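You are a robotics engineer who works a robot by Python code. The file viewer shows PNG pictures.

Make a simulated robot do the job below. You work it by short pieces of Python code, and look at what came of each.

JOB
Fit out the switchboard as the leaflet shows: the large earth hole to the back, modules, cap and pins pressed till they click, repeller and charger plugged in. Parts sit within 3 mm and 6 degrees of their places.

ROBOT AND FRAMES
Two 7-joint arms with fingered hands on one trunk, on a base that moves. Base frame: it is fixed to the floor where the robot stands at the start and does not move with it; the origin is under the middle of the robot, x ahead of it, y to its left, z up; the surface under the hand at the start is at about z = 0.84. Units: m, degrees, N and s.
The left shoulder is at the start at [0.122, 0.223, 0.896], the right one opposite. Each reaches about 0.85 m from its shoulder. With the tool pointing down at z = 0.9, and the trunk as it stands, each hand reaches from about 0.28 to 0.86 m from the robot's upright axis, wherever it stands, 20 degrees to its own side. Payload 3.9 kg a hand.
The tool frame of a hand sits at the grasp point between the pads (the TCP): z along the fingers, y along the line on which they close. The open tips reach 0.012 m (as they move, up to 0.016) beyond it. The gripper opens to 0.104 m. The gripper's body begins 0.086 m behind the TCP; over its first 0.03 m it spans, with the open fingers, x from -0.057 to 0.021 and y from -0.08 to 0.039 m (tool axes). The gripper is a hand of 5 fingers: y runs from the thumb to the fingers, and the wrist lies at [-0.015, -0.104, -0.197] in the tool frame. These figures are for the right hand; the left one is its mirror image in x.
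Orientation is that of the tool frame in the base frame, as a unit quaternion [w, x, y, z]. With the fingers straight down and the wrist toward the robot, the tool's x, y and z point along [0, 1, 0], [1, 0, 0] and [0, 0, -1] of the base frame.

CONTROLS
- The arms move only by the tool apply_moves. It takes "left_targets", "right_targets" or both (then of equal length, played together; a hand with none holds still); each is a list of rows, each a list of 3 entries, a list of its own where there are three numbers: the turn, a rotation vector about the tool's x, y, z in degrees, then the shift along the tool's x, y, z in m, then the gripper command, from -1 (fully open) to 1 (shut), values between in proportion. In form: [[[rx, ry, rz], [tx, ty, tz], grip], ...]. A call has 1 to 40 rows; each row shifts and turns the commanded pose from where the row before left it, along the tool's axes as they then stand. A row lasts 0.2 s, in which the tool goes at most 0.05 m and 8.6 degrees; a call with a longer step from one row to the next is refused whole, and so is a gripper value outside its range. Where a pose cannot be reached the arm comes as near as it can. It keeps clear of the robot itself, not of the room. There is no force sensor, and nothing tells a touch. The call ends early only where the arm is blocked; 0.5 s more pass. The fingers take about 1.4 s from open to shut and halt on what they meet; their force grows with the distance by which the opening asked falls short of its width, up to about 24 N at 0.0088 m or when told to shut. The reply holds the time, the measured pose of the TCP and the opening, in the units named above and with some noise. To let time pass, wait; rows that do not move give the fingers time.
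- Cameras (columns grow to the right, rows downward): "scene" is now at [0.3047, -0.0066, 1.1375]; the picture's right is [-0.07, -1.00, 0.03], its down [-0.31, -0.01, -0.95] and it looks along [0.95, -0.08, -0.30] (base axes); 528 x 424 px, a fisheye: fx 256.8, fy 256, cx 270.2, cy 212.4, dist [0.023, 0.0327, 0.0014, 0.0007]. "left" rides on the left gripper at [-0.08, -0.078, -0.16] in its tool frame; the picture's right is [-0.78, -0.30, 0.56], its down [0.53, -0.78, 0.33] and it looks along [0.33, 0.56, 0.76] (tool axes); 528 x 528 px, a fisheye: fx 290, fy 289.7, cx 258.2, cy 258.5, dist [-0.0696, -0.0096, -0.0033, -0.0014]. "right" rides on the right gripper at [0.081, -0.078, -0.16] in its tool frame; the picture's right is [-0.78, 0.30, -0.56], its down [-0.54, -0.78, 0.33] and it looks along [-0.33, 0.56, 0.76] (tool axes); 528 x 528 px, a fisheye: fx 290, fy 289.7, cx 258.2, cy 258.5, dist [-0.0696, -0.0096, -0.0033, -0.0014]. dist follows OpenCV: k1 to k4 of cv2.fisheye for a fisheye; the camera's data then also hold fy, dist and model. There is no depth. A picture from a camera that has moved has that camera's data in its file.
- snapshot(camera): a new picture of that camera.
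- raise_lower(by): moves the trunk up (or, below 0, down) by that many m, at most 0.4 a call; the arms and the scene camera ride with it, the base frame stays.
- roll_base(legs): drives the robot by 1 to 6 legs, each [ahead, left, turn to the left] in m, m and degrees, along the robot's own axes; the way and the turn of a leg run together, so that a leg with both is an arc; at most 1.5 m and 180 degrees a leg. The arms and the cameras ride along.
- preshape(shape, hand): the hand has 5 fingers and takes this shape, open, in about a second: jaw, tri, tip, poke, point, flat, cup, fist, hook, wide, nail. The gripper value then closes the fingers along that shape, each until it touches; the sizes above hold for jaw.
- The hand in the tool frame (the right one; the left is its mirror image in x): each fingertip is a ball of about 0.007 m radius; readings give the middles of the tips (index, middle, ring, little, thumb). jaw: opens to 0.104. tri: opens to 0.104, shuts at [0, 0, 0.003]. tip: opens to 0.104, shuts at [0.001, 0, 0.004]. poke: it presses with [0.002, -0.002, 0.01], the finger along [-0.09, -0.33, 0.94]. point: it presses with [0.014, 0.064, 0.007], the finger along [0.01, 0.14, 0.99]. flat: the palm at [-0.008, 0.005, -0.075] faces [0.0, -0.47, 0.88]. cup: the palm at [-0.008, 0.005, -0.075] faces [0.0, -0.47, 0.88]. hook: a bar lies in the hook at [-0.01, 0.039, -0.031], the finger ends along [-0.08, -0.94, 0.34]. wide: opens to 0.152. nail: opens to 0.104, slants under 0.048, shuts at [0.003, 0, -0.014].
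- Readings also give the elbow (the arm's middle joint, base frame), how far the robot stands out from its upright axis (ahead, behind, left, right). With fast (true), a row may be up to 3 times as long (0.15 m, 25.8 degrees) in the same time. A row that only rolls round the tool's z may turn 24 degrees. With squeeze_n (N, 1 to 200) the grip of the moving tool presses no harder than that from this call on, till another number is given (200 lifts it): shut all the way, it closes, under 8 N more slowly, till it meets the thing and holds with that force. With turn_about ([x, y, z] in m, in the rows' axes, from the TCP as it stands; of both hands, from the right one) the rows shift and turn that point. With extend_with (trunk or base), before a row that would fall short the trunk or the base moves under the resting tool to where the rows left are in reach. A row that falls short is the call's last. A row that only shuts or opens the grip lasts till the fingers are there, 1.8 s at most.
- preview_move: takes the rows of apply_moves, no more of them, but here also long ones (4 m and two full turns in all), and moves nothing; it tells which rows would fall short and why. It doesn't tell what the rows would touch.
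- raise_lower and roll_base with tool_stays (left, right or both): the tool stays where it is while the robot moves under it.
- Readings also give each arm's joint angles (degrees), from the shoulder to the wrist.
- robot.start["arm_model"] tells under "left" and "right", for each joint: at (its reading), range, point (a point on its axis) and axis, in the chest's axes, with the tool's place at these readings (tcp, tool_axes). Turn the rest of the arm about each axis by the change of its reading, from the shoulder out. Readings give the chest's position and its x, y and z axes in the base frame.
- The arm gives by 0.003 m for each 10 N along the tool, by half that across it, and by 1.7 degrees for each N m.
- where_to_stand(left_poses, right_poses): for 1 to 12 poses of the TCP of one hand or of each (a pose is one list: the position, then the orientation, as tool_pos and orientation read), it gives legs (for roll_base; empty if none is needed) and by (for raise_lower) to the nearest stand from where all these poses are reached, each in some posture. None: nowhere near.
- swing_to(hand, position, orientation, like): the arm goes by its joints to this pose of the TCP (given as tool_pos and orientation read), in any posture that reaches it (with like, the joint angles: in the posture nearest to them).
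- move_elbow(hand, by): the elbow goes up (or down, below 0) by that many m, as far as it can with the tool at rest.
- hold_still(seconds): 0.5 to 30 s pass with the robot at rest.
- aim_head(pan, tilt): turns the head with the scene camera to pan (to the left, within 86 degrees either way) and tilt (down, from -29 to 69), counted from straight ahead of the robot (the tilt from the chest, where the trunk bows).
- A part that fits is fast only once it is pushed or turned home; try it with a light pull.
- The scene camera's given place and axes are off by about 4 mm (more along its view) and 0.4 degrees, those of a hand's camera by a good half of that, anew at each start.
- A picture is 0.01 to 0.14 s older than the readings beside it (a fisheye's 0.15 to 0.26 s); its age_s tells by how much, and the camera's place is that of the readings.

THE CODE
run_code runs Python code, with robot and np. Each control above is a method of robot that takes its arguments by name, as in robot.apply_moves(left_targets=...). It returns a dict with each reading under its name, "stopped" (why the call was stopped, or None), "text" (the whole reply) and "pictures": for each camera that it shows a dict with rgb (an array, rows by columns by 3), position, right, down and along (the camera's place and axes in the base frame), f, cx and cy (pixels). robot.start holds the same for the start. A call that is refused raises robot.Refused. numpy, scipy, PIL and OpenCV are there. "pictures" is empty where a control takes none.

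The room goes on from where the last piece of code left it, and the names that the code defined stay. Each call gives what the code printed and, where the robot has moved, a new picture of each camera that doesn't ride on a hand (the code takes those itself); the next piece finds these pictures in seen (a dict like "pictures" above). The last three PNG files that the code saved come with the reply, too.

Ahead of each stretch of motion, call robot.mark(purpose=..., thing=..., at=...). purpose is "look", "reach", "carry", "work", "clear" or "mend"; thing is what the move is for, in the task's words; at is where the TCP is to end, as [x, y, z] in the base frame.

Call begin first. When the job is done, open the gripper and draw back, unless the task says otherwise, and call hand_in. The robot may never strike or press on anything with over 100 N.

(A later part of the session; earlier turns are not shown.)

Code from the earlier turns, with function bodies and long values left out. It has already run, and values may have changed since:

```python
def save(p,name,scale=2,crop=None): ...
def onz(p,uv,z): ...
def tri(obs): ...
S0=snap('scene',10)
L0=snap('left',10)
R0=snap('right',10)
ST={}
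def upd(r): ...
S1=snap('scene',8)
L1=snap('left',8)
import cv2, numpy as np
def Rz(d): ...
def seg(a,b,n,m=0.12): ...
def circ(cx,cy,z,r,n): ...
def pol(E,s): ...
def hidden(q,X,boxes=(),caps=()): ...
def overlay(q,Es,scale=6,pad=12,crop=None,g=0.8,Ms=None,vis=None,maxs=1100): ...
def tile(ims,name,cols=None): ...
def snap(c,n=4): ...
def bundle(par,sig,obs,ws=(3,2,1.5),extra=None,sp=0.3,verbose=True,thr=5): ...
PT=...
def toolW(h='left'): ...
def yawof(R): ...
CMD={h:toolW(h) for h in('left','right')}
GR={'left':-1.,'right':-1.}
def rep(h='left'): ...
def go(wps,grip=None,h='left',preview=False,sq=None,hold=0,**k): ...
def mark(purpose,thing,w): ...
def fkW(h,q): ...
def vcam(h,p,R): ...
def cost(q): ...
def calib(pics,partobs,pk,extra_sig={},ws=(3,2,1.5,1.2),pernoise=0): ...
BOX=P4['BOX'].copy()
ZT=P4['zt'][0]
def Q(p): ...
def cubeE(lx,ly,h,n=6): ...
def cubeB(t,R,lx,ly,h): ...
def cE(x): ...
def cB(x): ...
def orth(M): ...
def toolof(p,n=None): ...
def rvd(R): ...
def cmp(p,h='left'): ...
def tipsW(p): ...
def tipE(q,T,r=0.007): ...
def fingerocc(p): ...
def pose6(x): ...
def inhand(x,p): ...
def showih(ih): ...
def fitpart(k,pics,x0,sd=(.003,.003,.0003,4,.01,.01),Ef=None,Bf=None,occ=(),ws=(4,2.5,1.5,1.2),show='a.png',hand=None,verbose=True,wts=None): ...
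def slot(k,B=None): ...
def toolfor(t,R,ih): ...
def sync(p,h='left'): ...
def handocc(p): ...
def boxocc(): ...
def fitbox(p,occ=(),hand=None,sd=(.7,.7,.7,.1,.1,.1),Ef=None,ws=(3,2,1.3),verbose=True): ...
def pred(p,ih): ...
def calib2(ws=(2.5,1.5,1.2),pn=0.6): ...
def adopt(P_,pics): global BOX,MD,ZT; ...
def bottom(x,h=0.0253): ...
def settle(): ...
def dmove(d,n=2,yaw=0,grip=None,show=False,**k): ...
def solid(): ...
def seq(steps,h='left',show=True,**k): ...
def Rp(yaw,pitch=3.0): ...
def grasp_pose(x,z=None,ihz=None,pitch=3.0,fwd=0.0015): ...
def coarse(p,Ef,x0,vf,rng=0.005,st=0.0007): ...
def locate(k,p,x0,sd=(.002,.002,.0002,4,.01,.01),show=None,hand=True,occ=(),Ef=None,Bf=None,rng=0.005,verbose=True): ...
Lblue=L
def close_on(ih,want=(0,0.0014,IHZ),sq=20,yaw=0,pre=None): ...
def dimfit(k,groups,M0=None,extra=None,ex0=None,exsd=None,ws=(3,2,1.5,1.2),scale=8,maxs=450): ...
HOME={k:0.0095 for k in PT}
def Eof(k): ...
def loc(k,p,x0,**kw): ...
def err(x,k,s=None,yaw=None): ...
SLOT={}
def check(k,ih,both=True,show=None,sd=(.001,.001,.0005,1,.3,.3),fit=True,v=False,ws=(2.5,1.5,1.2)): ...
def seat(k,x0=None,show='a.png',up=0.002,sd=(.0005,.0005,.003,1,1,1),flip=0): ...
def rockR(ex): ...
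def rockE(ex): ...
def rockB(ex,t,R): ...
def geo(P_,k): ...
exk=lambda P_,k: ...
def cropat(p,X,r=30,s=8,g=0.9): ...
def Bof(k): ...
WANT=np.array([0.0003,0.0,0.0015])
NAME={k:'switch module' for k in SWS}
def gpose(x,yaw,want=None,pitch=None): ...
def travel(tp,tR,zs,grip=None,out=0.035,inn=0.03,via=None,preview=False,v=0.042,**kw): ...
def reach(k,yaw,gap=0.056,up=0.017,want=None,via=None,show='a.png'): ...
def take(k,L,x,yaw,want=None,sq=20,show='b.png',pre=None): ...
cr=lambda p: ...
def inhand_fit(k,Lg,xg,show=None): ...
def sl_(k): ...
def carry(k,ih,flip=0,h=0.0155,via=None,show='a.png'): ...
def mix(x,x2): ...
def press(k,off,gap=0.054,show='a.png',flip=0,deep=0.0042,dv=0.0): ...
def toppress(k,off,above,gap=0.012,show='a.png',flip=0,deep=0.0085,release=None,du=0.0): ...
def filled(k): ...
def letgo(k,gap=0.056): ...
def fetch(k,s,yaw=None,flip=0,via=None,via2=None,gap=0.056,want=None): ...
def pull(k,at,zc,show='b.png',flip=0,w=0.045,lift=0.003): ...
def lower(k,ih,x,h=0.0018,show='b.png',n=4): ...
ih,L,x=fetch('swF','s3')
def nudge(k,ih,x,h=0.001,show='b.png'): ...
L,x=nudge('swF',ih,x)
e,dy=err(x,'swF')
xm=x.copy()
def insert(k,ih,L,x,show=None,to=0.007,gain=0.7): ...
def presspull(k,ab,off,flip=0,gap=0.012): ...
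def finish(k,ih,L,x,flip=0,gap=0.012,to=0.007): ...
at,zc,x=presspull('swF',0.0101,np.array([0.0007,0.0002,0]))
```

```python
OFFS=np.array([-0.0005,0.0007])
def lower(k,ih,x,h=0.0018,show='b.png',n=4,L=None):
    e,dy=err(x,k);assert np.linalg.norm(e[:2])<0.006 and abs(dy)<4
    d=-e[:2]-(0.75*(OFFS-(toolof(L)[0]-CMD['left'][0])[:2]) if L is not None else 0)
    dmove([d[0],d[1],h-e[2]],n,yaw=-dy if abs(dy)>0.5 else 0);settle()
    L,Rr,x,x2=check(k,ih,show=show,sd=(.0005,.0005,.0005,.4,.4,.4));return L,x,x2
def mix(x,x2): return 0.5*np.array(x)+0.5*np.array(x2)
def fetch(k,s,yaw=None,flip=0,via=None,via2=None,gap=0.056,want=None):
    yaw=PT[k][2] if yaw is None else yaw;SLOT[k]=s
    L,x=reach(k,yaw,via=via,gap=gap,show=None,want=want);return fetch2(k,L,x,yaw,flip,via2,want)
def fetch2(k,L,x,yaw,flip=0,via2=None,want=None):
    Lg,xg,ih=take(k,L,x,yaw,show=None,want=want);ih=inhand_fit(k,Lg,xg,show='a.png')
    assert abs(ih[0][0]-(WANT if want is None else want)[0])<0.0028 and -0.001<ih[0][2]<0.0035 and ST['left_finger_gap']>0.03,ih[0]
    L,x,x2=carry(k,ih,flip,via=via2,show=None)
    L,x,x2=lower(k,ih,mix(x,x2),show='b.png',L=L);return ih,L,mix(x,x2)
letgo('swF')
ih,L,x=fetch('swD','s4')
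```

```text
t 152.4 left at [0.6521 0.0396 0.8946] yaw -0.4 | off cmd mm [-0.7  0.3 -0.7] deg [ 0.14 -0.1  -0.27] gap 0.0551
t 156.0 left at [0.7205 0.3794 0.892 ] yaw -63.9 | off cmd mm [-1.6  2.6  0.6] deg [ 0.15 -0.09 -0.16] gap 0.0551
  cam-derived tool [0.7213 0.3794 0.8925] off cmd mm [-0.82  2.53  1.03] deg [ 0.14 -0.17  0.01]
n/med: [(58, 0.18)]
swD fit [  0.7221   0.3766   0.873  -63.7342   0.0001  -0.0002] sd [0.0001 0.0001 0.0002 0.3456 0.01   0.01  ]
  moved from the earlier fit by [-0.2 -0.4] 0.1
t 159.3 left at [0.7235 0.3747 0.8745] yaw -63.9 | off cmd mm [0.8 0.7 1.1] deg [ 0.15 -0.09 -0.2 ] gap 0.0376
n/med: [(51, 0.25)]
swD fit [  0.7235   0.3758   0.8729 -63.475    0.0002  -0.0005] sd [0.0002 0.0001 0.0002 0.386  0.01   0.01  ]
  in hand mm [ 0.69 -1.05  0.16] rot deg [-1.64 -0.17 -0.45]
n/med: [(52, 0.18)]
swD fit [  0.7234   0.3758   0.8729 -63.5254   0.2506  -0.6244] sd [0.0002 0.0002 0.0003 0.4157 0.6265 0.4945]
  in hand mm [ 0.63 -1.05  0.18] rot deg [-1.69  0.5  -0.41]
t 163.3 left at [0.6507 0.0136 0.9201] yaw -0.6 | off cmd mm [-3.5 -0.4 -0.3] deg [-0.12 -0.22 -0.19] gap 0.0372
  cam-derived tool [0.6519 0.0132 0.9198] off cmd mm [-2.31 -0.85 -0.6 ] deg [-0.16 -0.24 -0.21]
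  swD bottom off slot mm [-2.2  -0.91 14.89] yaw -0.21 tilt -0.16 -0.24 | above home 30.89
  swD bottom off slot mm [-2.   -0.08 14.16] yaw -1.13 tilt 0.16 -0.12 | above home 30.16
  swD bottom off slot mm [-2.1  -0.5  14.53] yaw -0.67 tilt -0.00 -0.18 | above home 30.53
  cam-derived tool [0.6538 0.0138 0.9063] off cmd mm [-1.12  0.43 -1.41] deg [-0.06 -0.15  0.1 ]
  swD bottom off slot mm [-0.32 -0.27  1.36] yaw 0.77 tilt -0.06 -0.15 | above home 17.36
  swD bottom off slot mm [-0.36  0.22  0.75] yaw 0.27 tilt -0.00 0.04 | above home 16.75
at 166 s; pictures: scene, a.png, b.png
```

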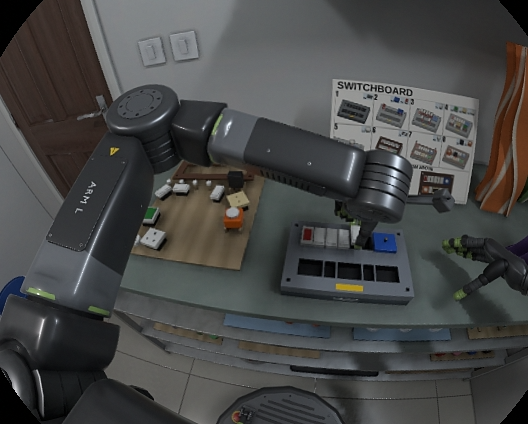

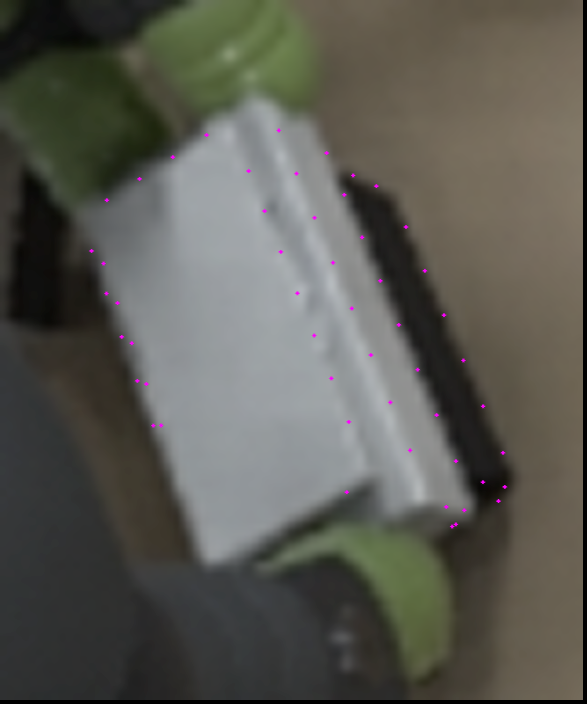

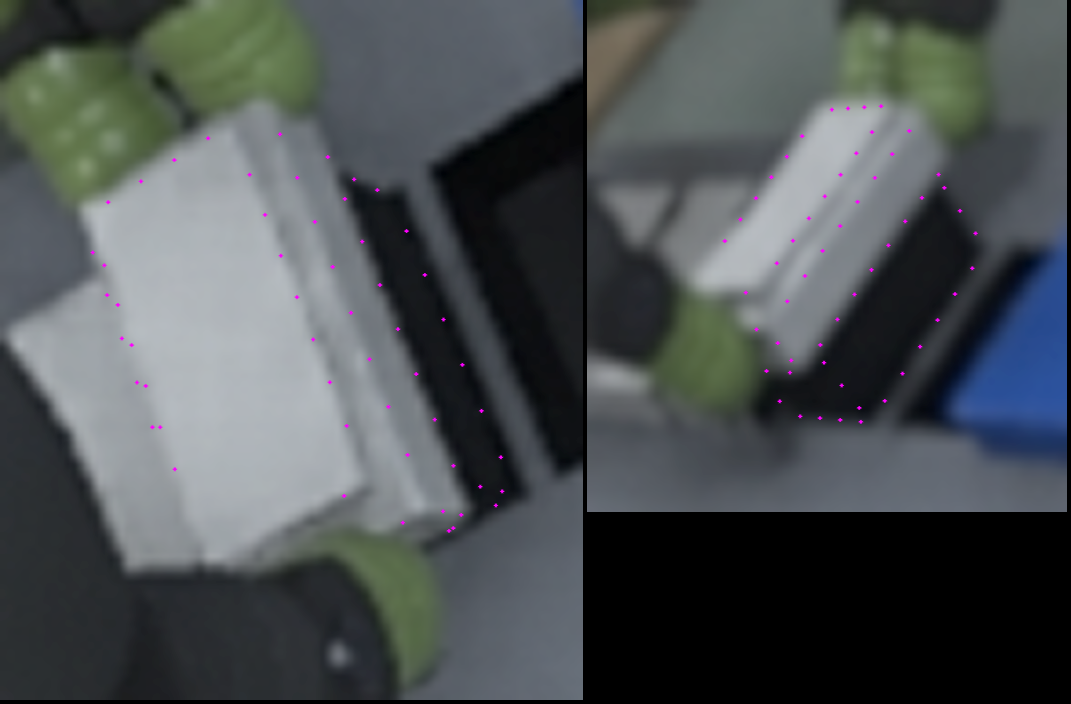

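```python
at,zc,x=finish('swD',ih,L,x)
CHG=np.array([0.82,0.317,0.905,0,22,36,42]);REP=np.array([0.684,0.283,0.889,0,40,40,22])
def fitcube(x0,ps,sd):
    obs=[((lambda P_,q=Q(p):q),(lambda P_:cE(P_['x'])),(lambda P_,q,E:~hidden(q,E[:,:3],cB(P_['x']))),0.6) for p in ps]
    P_,SD,Ms,rs=bundle({'x':x0},{'x':sd},obs,ws=(4,3,2,1.3),thr=3);print(P_['x'],SD['x'])
    return P_['x'],[overlay(o[0](P_),o[1](P_),vis=[o[2](P_,o[0](P_),o[1](P_))],scale=8,maxs=300) for o in obs]
CHG,i1=fitcube(CHG,[S0,L0,R0,S1,L1,Lblue],[.003,.003,.004,3,3,3,4])
REP,i2=fitcube(REP,[S0,L0,R0,S1,L1,Lblue],[.003,.003,.004,3,3,3,4])
tile(i1+i2,'c.png',6)
```

```text
swD bottom off slot mm [-0.34 -0.02  1.06] yaw 0.52 tilt -0.03 -0.05 | above home 17.06
  cam-derived tool [0.6549 0.0138 0.8994] off cmd mm [-0.28  0.45  1.77] deg [-0.15 -0.18  0.12]
  swD bottom off slot mm [ 0.77 -0.28 -5.52] yaw 0.79 tilt -0.15 -0.18 | above home 10.48
  swD bottom off slot mm [ 1.03 -0.   -5.56] yaw 0.70 tilt 0.84 -0.39 | above home 10.43
t 172.1 left at [0.6526 0.0147 0.905 ] yaw 0.4 | off cmd mm [-0.7  0.6  8.1] deg [-0.47 -0.52  0.14] gap 0.0121
  cam-derived tool [0.6539 0.0143 0.9054] off cmd mm [0.59 0.14 8.5 ] deg [-0.45 -0.55  0.15]
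  swD bottom off slot mm [  0.41   0.55 -16.23] yaw 0.32 tilt 1.20 -0.10 | above home -0.24
  press stop minus expected mm: -0.6
t 175.6 left at [0.6532 0.0151 0.8924] yaw 0.4 | off cmd mm [-0.1  1.   0. ] deg [-0.15 -0.47  0.13] gap 0.0412
t 177.0 left at [0.6529 0.0148 0.8937] yaw 0.4 | off cmd mm [-0.4  0.7 -1.6] deg [ 0.06 -0.2   0.13] gap 0.0403
  cam-derived tool [0.6529 0.0149 0.8937] off cmd mm [-0.39  0.74 -1.59] deg [-0.1  -0.14  0.12]
  swD bottom off slot mm [  0.31   0.53 -15.65] yaw 0.26 tilt 1.48 -0.06 | above home 0.34
  in hand mm [-0.3   0.65  4.55] rot deg [-1.62  2.08  0.09]
n/med: [(42, 0.3), (38, 0.1), (41, 0.33), (44, 0.22), (45, 0.22), (45, 0.2)]
[ 0.8204  0.3156  0.9038  0.9819 22.9354 36.9176 38.7532] [0.0002 0.0001 0.0002 0.4593 0.2835 0.1606 0.3418]
n/med: [(39, 0.24), (48, 0.27), (42, 0.25), (44, 0.22), (42, 0.34), (16, 0.47)]
[ 0.6848  0.283   0.888   1.0804 40.7991 38.8663 21.3024] [0.0001 0.0001 0.0003 0.3729 0.244  0.2213 0.3741]
at 177 s; pictures: scene, a.png, b.png, c.png
```

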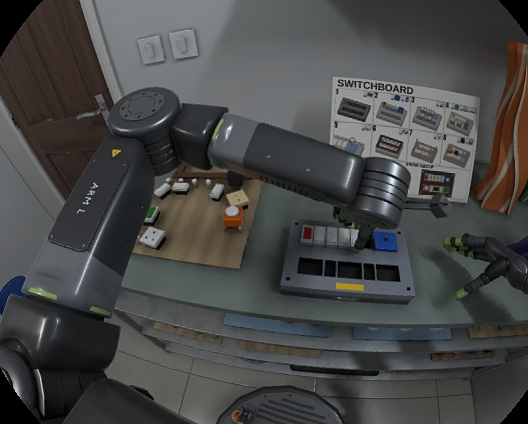

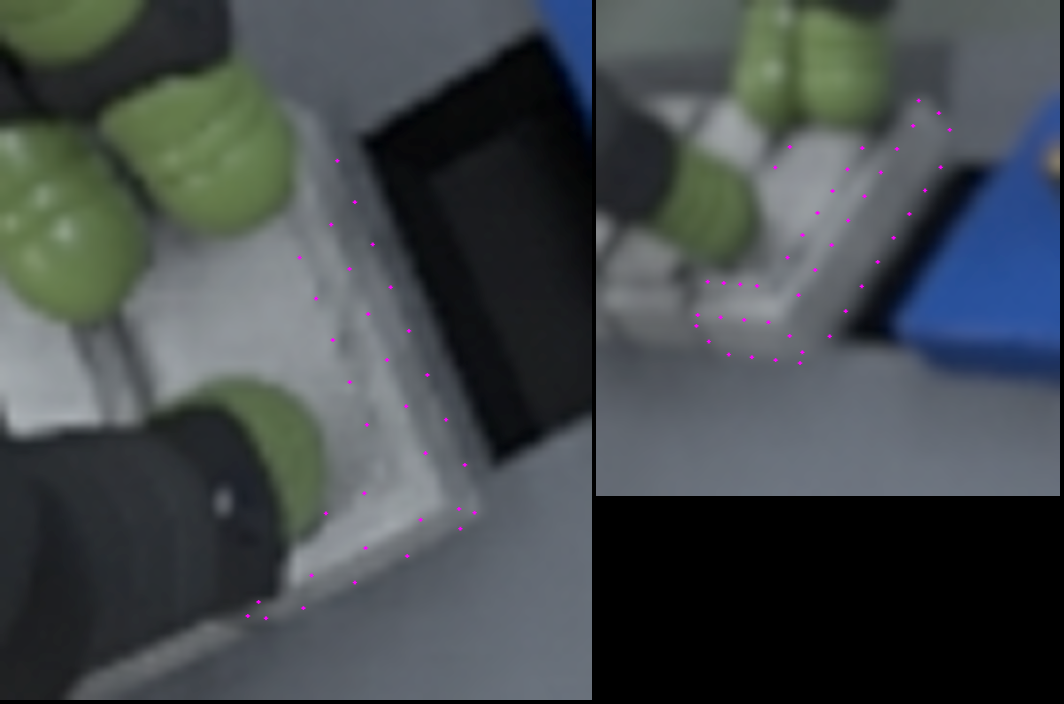

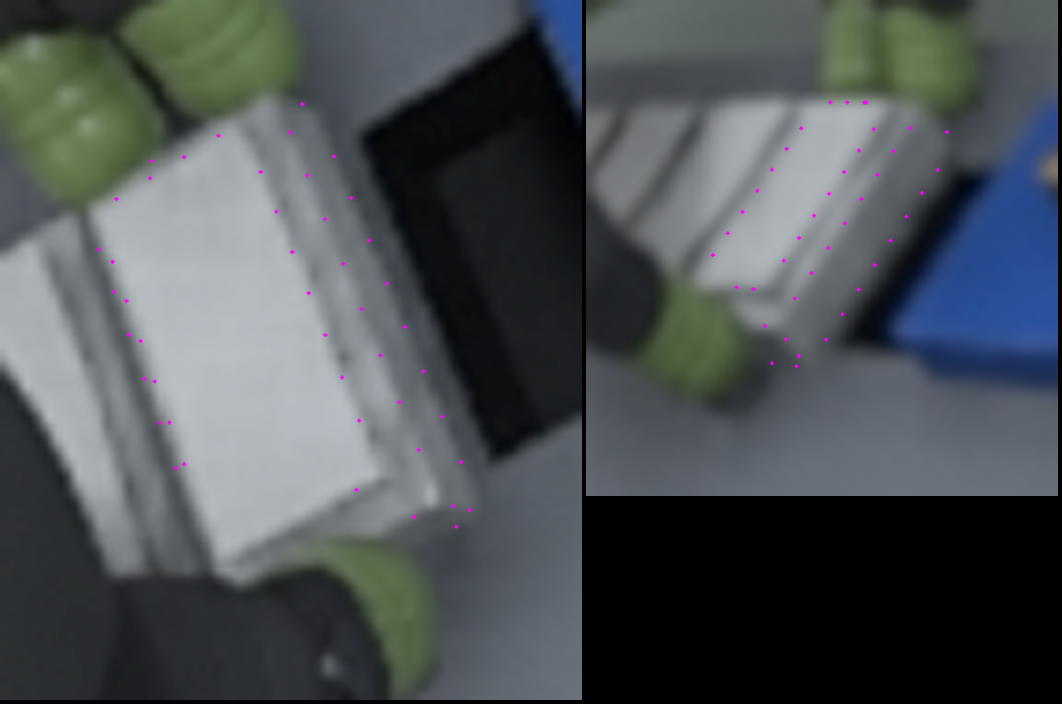

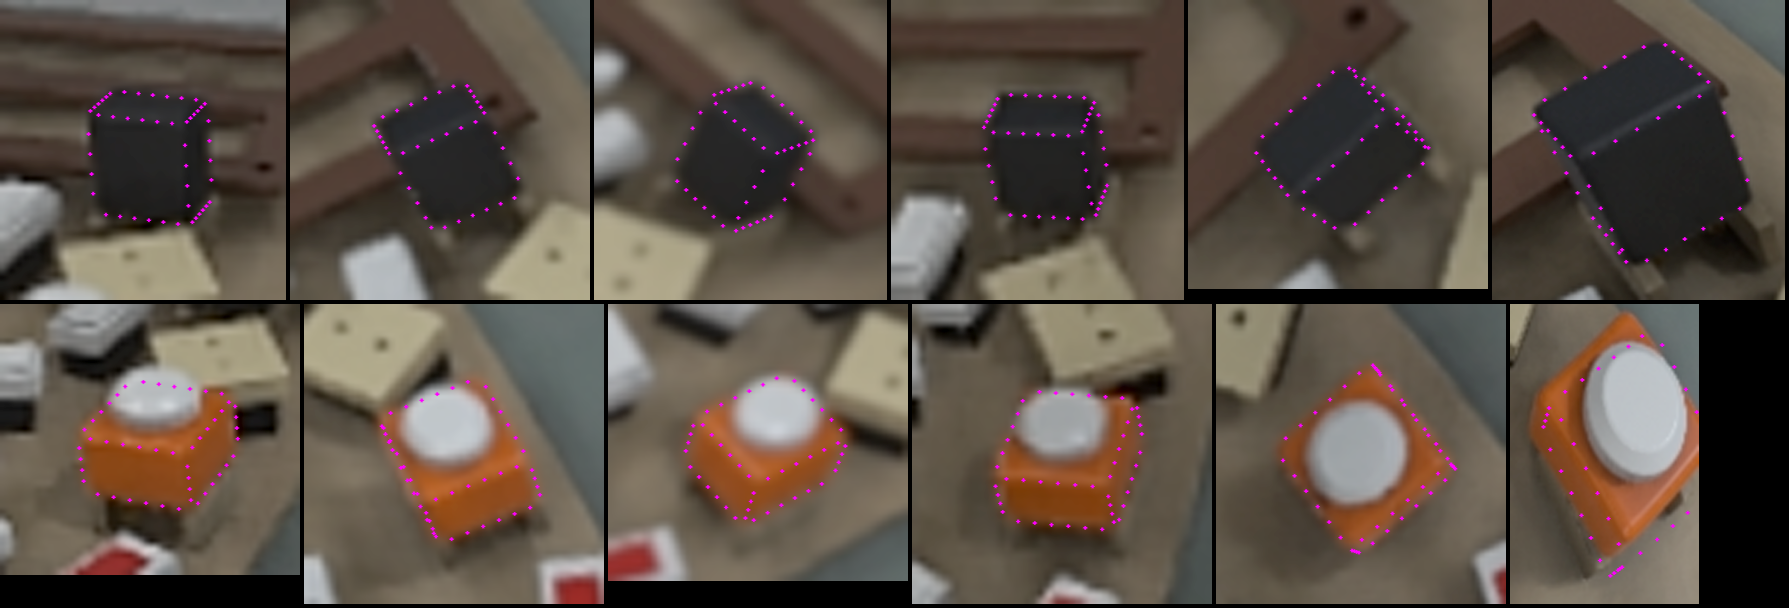

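```python
letgo('swD')
p,R=CMD['left'];go([(p+[0,0.01,0.045],R)])
r=upd(robot.preshape(shape='tip',hand='left'));GR['left']=-1.;print(ST['left_fingertips']);rep()
SLOT['swC']='s5';WANT=np.array([0.0,0.0,0.0015])
L,x=reach('swC',PT['swC'][2],up=0.03,show='a.png');print(ST['left_fingertips'])
save(L,'b.png',4,(170,170,400,420))
```

```text
t 178.5 left at [0.6517 0.0154 0.8946] yaw 0.4 | off cmd mm [-1.6  1.3 -0.7] deg [ 0.06 -0.2   0.13] gap 0.0564
t 179.6 left at [0.651  0.0236 0.9399] yaw 0.5 | off cmd mm [-2.3 -0.5 -0.4] deg [-0.03 -0.13  0.29] gap 0.0564
[[0.0, 0.0579, 0.0018], [0.0086, -0.0029, -0.045], [0.025, -0.0078, -0.0564], [0.0356, -0.008, -0.062], [0.0002, -0.0588, 0.0021]]
t 180.5 left at [0.6505 0.0234 0.94  ] yaw 0.4 | off cmd mm [-2.8 -0.8 -0.3] deg [-0.01 -0.29  0.13] gap 0.0918
t 183.7 left at [0.7819 0.3554 0.9028] yaw -4.0 | off cmd mm [-0.4 -2.3 -1.6] deg [-0.07 -0.19 -0.31] gap 0.0556
  cam-derived tool [0.7819 0.3558 0.9032] off cmd mm [-0.36 -1.94 -1.27] deg [-0.1  -0.19 -0.05]
n/med: [(59, 0.27)]
swC fit [ 0.7811  0.3564  0.8729 -3.1044  0.0002 -0.0001] sd [0.0001 0.0001 0.0002 0.3891 0.01   0.01  ]
  moved from the earlier fit by [-1.1 -1.3] 0.6
[[0.0004, 0.034, 0.0037], [0.0094, -0.0047, -0.0471], [0.0245, -0.0074, -0.0553], [0.0363, -0.0078, -0.0617], [0.0001, -0.0356, 0.0027]]
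at 184 s; pictures: scene, a.png, b.png
```

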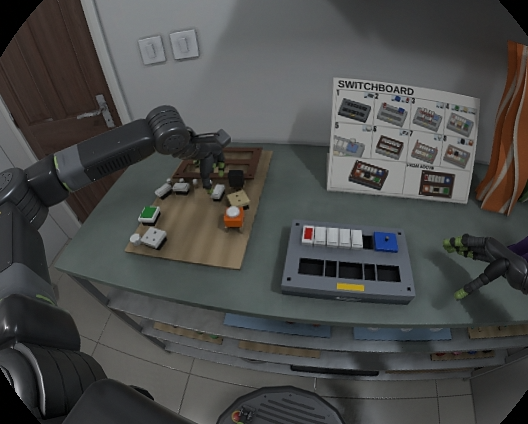

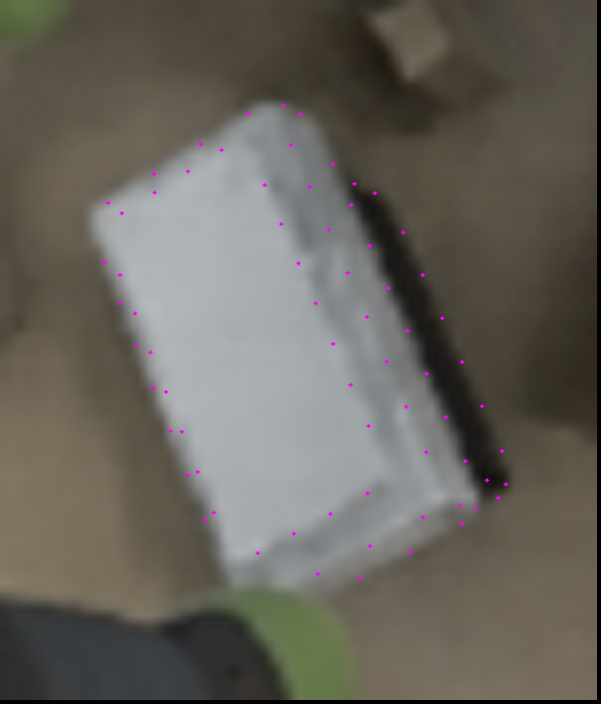

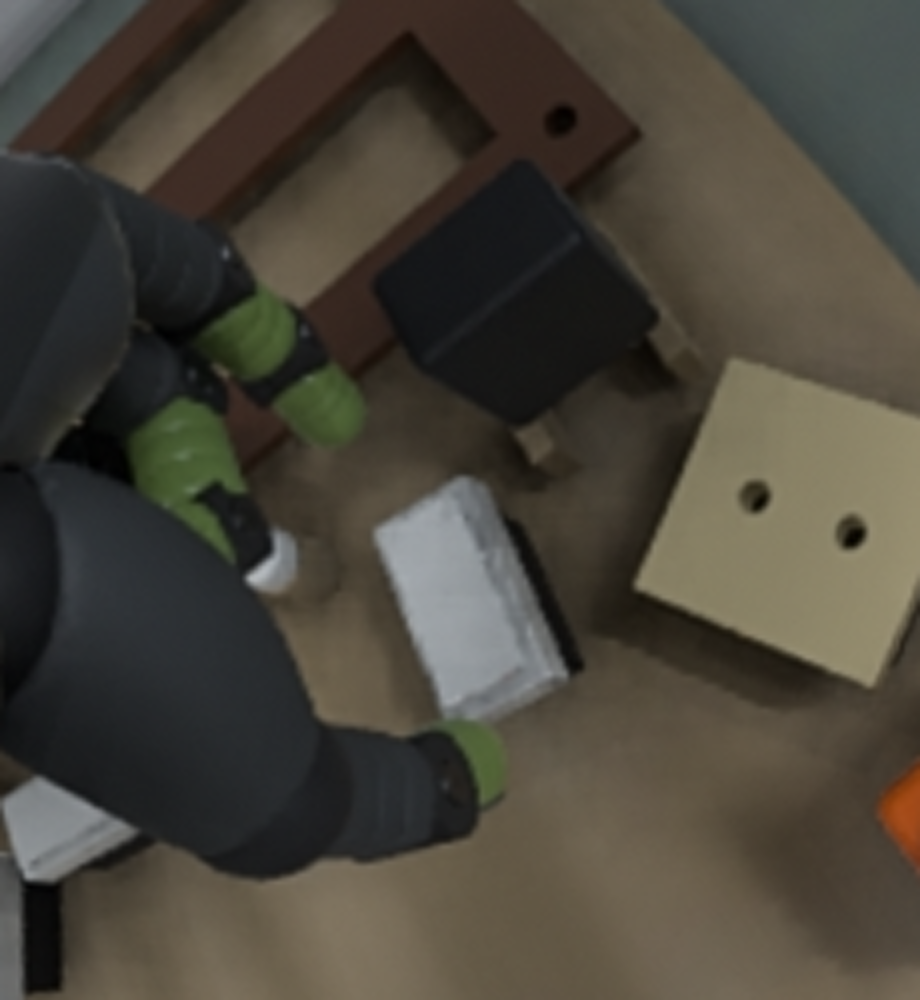

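```python
OFFM=np.array([0.0006,0.0001])
def take(k,L,x,yaw,want=None,sq=20,show='b.png',pre=None):
    hy=x[3]+90*round((yaw-x[3])/90);tp,tR=gpose(x,hy,want);a,Ra=toolof(L);d=tp-a;dy=(hy-yawof(Ra)+180)%360-180
    p,R=CMD['left'];R1=Rz(dy)@R;d[:2]-=0.6*(OFFM-(a-p)[:2]);d[2]-=0.6*(0.0005-(a-p)[2])
    assert np.linalg.norm(d[:2])<0.006 and abs(dy)<5 and -0.035<d[2]<0,(d,dy)
    seq([(p+d,pre,4 if d[2]>-0.022 else 5,R1),(None,None,1),(None,1.0,1)],show=False,squeeze_n=sq);settle();rep()
    Lg=snap('left');xg,im=loc(k,Lg,x,rng=0.004,show=show);ih=inhand(xg,Lg);showih(ih);return Lg,xg,ih
Lcov=L
Lg,xg,ih=take('swC',L,x,PT['swC'][2],show=None,sq=15);ih=inhand_fit('swC',Lg,xg,show='a.png');print(ST['left_fingertips'])
assert abs(ih[0][0])<0.0028 and -0.001<ih[0][2]<0.0035 and ST['left_finger_gap']>0.03
L,x,x2=carry('swC',ih,show='b.png')
```

```text
t 188.1 left at [0.7811 0.3578 0.873 ] yaw -2.9 | off cmd mm [ 0.1  0.7 -1.6] deg [-0.07 -0.03  0.16] gap 0.039
n/med: [(48, 0.26)]
swC fit [ 0.7799  0.3569  0.8729 -3.4134  0.0005 -0.0001] sd [0.0002 0.0001 0.0002 0.4254 0.01   0.01  ]
  in hand mm [-1.42 -0.09  1.24] rot deg [-1.46  0.18  0.67]
n/med: [(49, 0.21)]
swC fit [ 0.78    0.3567  0.8729 -3.5558  1.0462 -0.1289] sd [0.0002 0.0001 0.0003 0.4414 0.4045 0.6502]
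  in hand mm [-1.58 -0.01  1.21] rot deg [-1.53  1.23  0.8 ]
[[0.0002, 0.0252, 0.0039], [0.0083, -0.0025, -0.0592], [0.0252, -0.0042, -0.0655], [0.0371, -0.0059, -0.0709], [-0.0003, -0.028, 0.003]]
t 192.1 left at [ 0.6508 -0.0097  0.919 ] yaw 0.7 | off cmd mm [-2.4 -1.  -2.5] deg [-0.16 -0.33 -0.08] gap 0.0386
  cam-derived tool [ 0.6519 -0.0098  0.9195] off cmd mm [-1.26 -1.07 -1.95] deg [-0.17 -0.24 -0.11]
  swC bottom off slot mm [-1.15 -1.15 13.55] yaw -0.11 tilt -0.17 -0.24 | above home 29.55
  swC bottom off slot mm [-1.68 -1.41 14.01] yaw -0.00 tilt -0.29 0.25 | above home 30.01
at 193 s; pictures: scene, a.png, b.png
```

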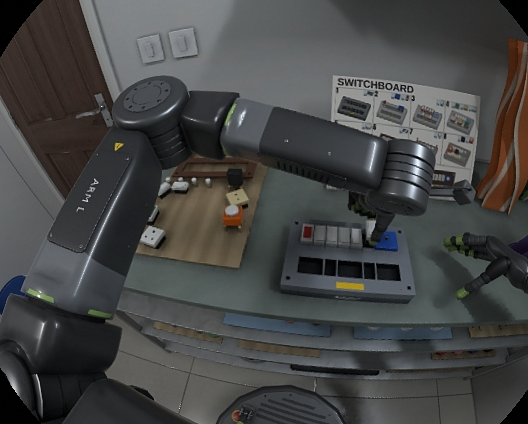

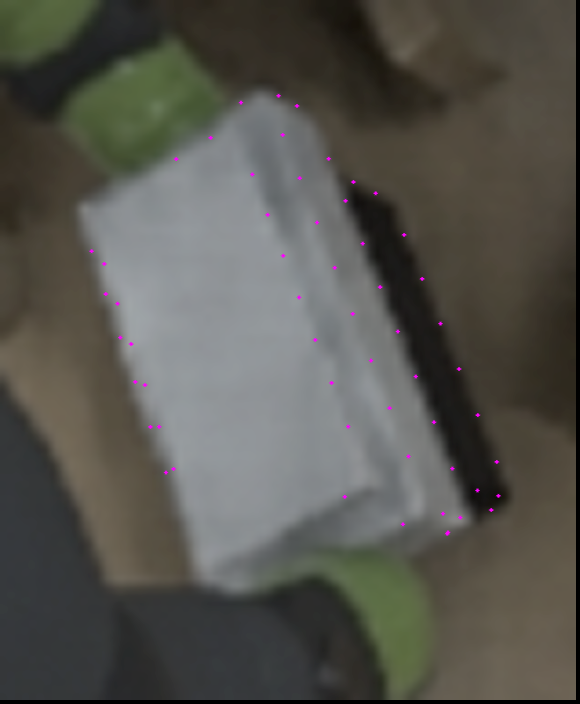

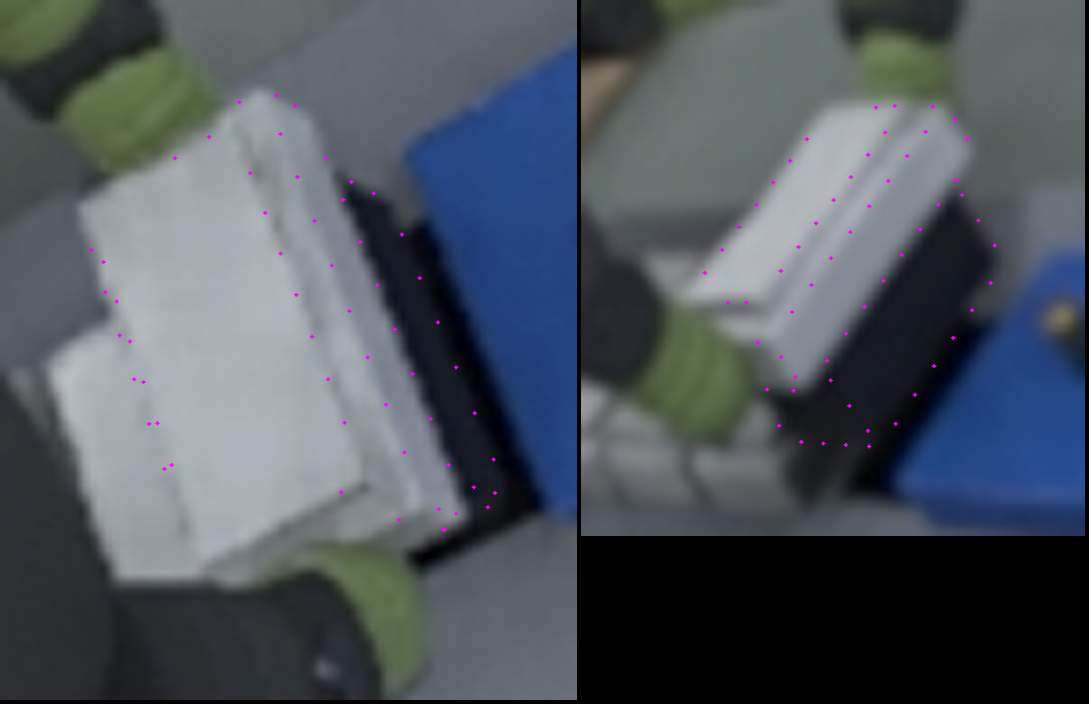

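```python
def place_on(k,ih,L,x,flip=0,gap=0.012):
    e,dy=err(x,k)
    if np.abs(e[:2]-[-0.0002,0]).max()<0.00085 and abs(dy)<1.2: return finish(k,ih,L,x,flip=flip,gap=gap)
    print('NOT CENTRED, held back')
L,x,x2=lower('swC',ih,mix(x,x2),L=L,show='c.png');x=mix(x,x2)
res=place_on('swC',ih,L,x)
```

```text
swC bottom off slot mm [-1.41 -1.28 13.78] yaw -0.06 tilt -0.23 0.01 | above home 29.78
  cam-derived tool [ 0.6542 -0.0086  0.9088] off cmd mm [ 0.23  0.2  -0.7 ] deg [-0.17 -0.25 -0.14]
  swC bottom off slot mm [1.18 0.08 2.83] yaw -0.14 tilt -0.17 -0.25 | above home 18.83
  swC bottom off slot mm [ 0.81 -0.07  3.33] yaw -0.17 tilt -0.11 -0.06 | above home 19.33
  swC bottom off slot mm [1.   0.   3.08] yaw -0.15 tilt -0.14 -0.16 | above home 19.08
NOT CENTRED, held back
at 194 s; pictures: scene, c.png
```

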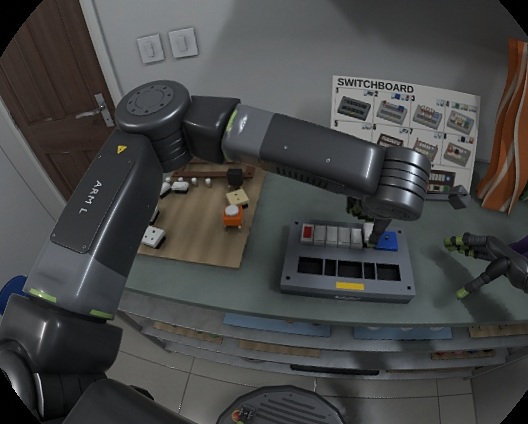

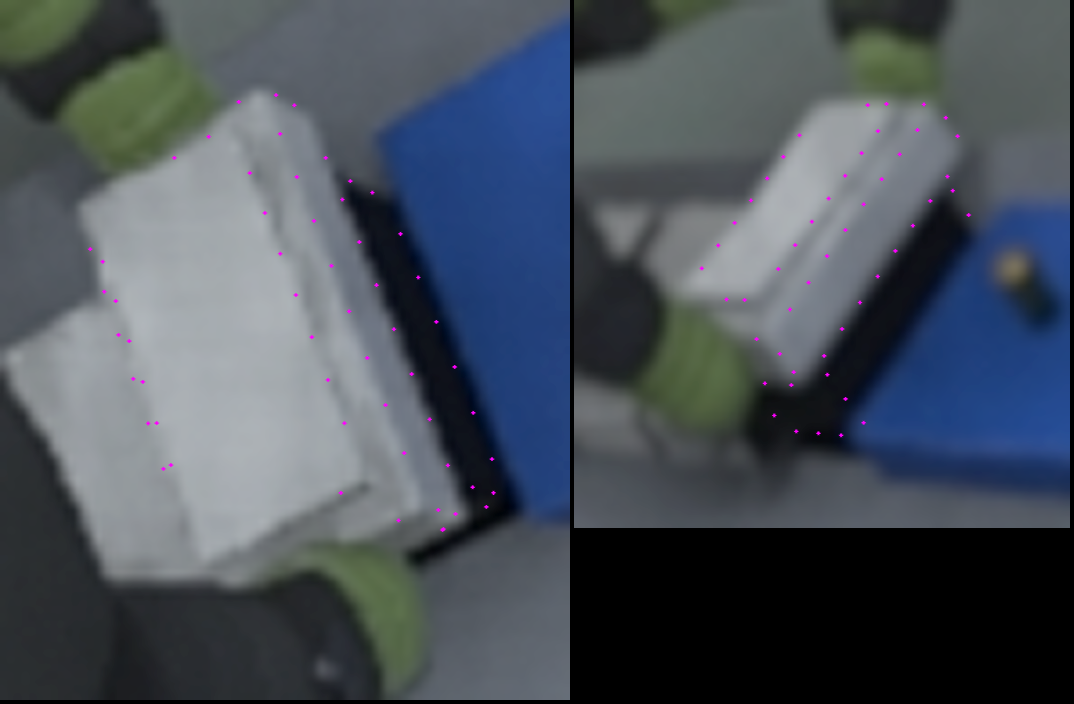

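```python
xm=x.copy();xm[0]+=0.0006
L,x=nudge('swC',ih,xm,show='c.png')
res=place_on('swC',ih,L,x)
```

```text
swC bottom off slot mm [1.6  0.   3.08] yaw -0.15 tilt -0.14 -0.16 | above home 19.08
  cam-derived tool [ 0.6519 -0.0086  0.907 ] off cmd mm [-0.48  0.14 -0.41] deg [-0.09 -0.17 -0.1 ]
  swC bottom off slot mm [-1.16  0.05  1.04] yaw -0.10 tilt -0.09 -0.17 | above home 17.04
  swC bottom off slot mm [-1.48 -0.31  1.61] yaw -0.12 tilt -0.34 -0.05 | above home 17.61
  swC bottom off slot mm [-1.32 -0.13  1.33] yaw -0.11 tilt -0.21 -0.11 | above home 17.33
NOT CENTRED, held back
at 196 s; pictures: scene, c.png
```

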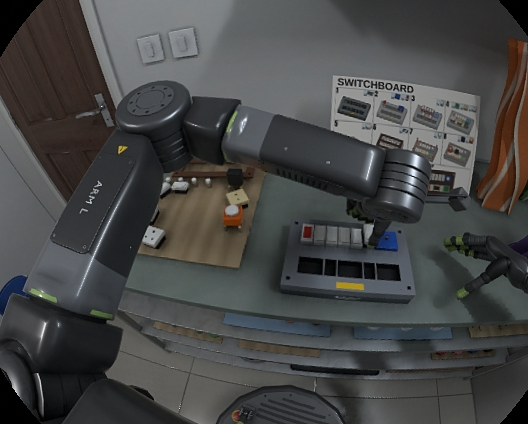

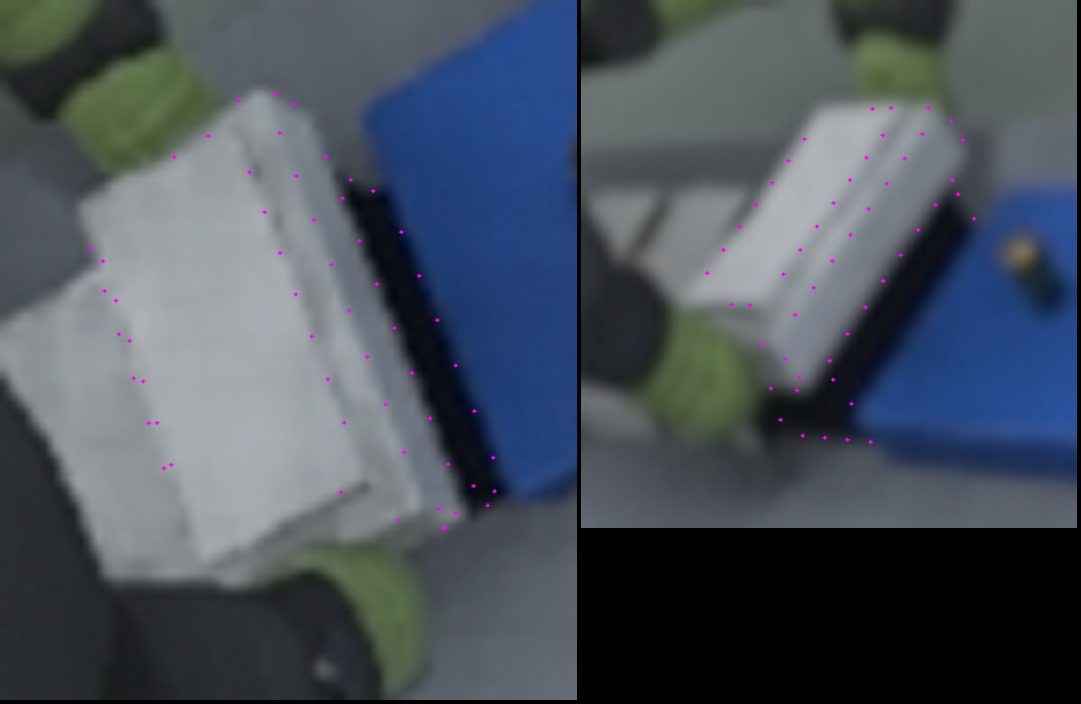

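```python
xm=x.copy();xm[0]+=0.0001
res=finish('swC',ih,L,xm)
```

```text
swC bottom off slot mm [-1.22 -0.13  1.33] yaw -0.11 tilt -0.21 -0.11 | above home 17.33
  cam-derived tool [ 0.6533 -0.0085  0.899 ] off cmd mm [0.1  0.23 1.96] deg [-0.14 -0.39 -0.12]
  swC bottom off slot mm [ 0.38  0.2  -6.92] yaw -0.11 tilt -0.14 -0.39 | above home 9.08
  swC bottom off slot mm [ 0.21  0.11 -5.44] yaw -0.30 tilt 0.06 -0.44 | above home 10.56
t 202.1 left at [ 0.6539 -0.0128  0.9049] yaw 0.7 | off cmd mm [ 0.8 -2.1  8. ] deg [-0.6  -0.72 -0.07] gap 0.0114
  cam-derived tool [ 0.6542 -0.0124  0.9053] off cmd mm [ 1.11 -1.63  8.41] deg [-0.64 -0.53 -0.03]
  swC bottom off slot mm [  0.64  -0.53 -16.78] yaw 0.36 tilt 0.04 -0.25 | above home -0.78
  press stop minus expected mm: -0.7
t 206.1 left at [ 0.6539 -0.0113  0.8927] yaw 0.6 | off cmd mm [ 0.8 -0.5  0.3] deg [ 0.05 -0.63 -0.15] gap 0.0423
t 207.2 left at [ 0.652  -0.0101  0.8931] yaw 0.7 | off cmd mm [-1.1  0.6 -2.2] deg [ 0.14 -0.13 -0.09] gap 0.0425
  cam-derived tool [ 0.6528 -0.011   0.8931] off cmd mm [-0.31 -0.25 -2.2 ] deg [ 0.11 -0.12 -0.12]
  swC bottom off slot mm [  0.55  -0.3  -15.75] yaw -0.17 tilt 1.17 -0.44 | above home 0.25
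  in hand mm [-0.09  0.82  4.04] rot deg [-1.85  2.29  0.85]
at 207 s; pictures: scene, a.png, b.png
```

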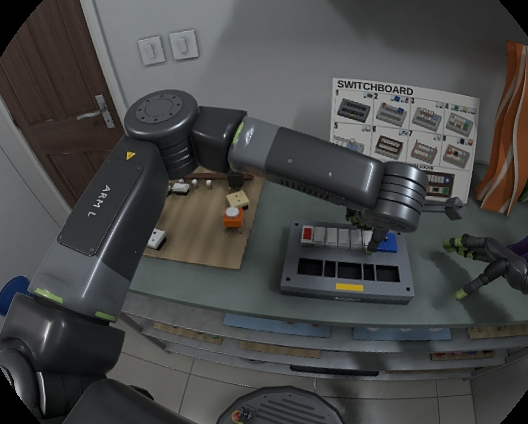

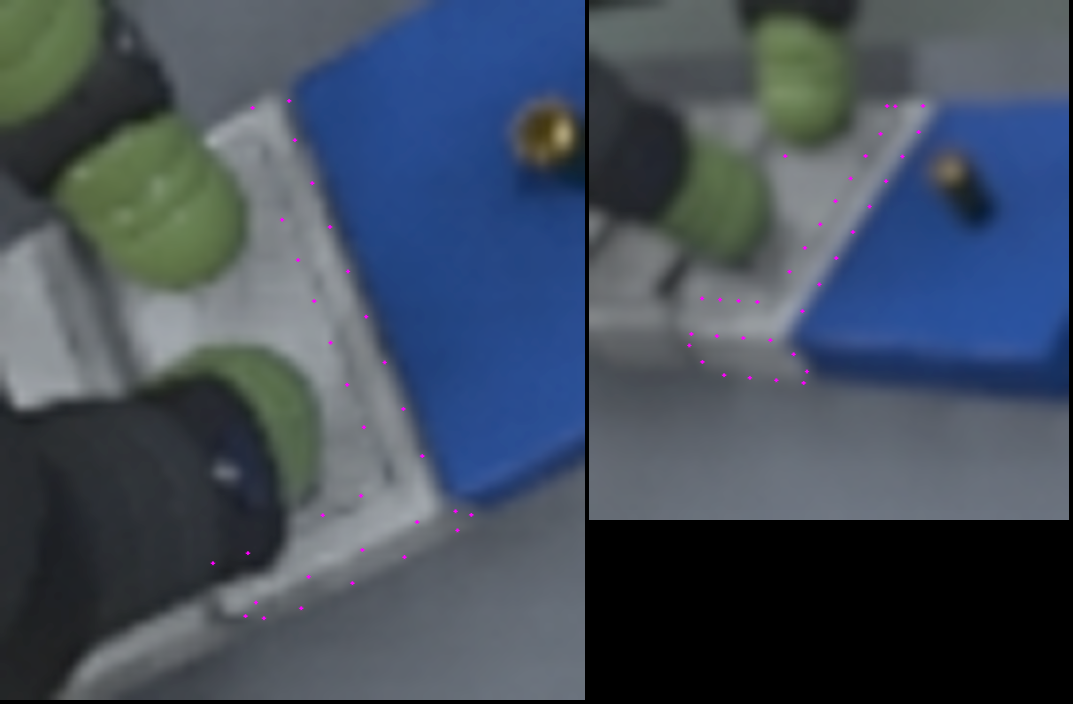

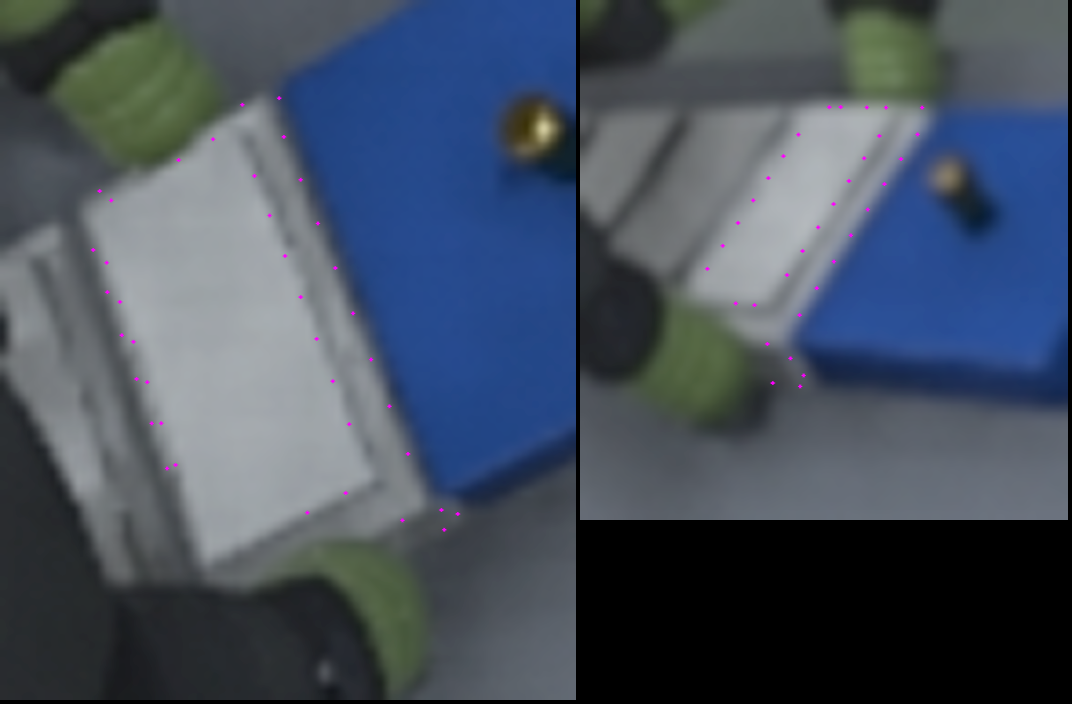

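```python
letgo('swC');OFFS=np.array([-0.0003,0.0005])
SLOT['swA']='s6'
L,x=reach('swA',PT['swA'][2],gap=0.055,up=0.02,show='a.png')
save(L,'b.png',4,(170,170,400,420))
xB,_=loc('swB',L,[*PT['swB'][:2],ZT,PT['swB'][2],0,0],rng=0.003);LA=L;xA=x
```

```text
t 208.7 left at [ 0.6515 -0.0102  0.8945] yaw 0.7 | off cmd mm [-1.6  0.6 -0.8] deg [ 0.14 -0.13 -0.09] gap 0.0551
t 213.3 left at [0.7723 0.5213 0.8934] yaw -28.3 | off cmd mm [-0.6 -1.4 -1. ] deg [-0.01 -0.18  0.16] gap 0.0551
  cam-derived tool [0.7716 0.5215 0.895 ] off cmd mm [-1.2  -1.28  0.62] deg [ 0.03 -0.22  0.24]
n/med: [(60, 0.2)]
swA fit [  0.7729   0.5217   0.8729 -25.9021   0.0003  -0.0001] sd [0.0001 0.0001 0.0002 0.3504 0.01   0.01  ]
  moved from the earlier fit by [ 0.1 -1.1] 2.6
n/med: [(69, 0.26)]
swB fit [ 0.7897  0.4708  0.873  90.9378  0.     -0.0004] sd [0.0001 0.0001 0.0002 0.4209 0.01   0.01  ]
at 214 s; pictures: scene, a.png, b.png
```

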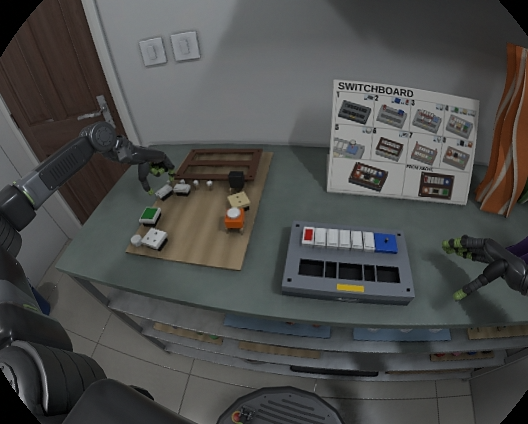

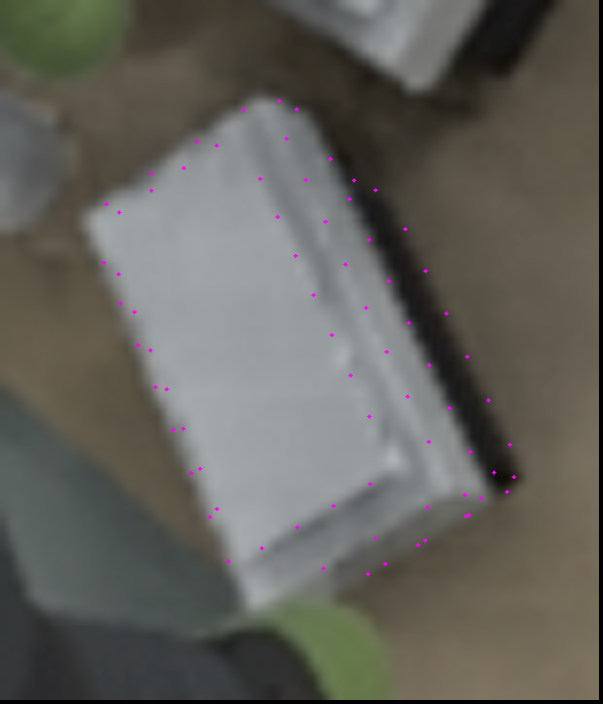

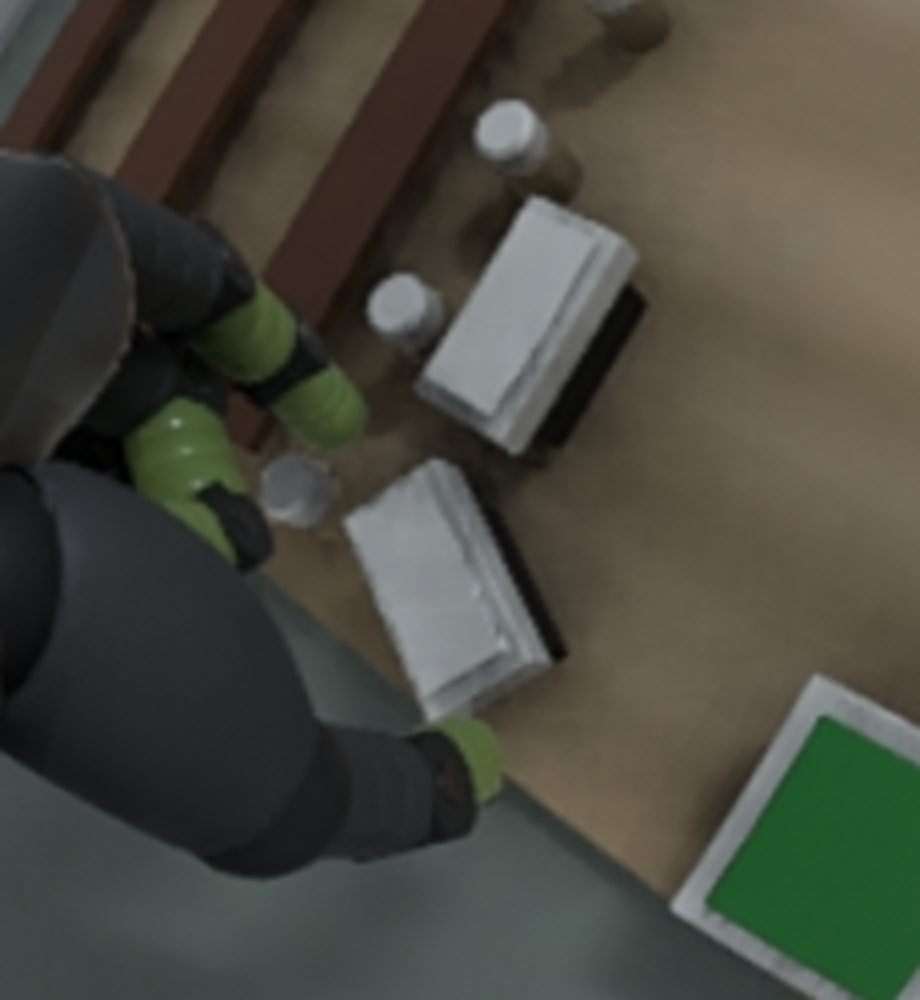

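```python
PD=dict(r=6.0,h=9.0)
def cylE(q,c,r,h,n=20,sides=True,bottom=True):
    E=[circ(c[0],c[1],c[2],r,n)]
    if bottom: E.append(circ(c[0],c[1],c[2]-h,r,n))
    if sides:
        d=c[:2]-q['position'][:2];d=d/np.linalg.norm(d);t=np.array([-d[1],d[0]])
        for s in(-1,1): a=c[:2]+s*r*t;E.append(seg((*a,c[2]),(*a,c[2]-h),3,0.2))
    return pol(np.vstack(E),0)
def cylvis(q,E,c,r,h):
    d=q['position'][:2]-c[:2];rad=E[:,:2]-c[:2];low=E[:,2]<c[2]-h+1e-5
    return ~(low&((rad@d)<0))
uv=lambda a,b:(170+a/4,170+b/4)
for nm,a in [('p1',uv(296,490)),('p2',uv(400,306)),('p3',uv(508,130))]:
    print(nm,onz(Q(LA),np.array(a),0.874),onz(Q(LA),np.array(a),0.878))
print(tri([(Q(LA),uv(508,130)),(Q(Lblue),(492/2,413/2)),(Q(L1),(537/2,652/2))]))
print(tri([(Q(Lblue),(576/2,359/2)),(Q(L1),(572/2,621/2)),(Q(S0),(70+916/8,205+268/8))]))
```

```text
p1 [0.8107 0.5236 0.874 ] [0.8076 0.5227 0.878 ]
p2 [0.8135 0.481  0.874 ] [0.8102 0.4811 0.878 ]
p3 [0.8141 0.4385 0.874 ] [0.8109 0.4396 0.878 ]
(array([0.8158, 0.4378, 0.8712]), [array([0.5, 0.2]), array([-0.2, -0.2]), array([-0.1, -0.1])])
(array([0.8163, 0.3946, 0.8726]), [array([-0.3, -1.5]), array([0.2, 0.1]), array([-0.3,  0.2])])
at 214 s; pictures: none, as the robot has not moved
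```

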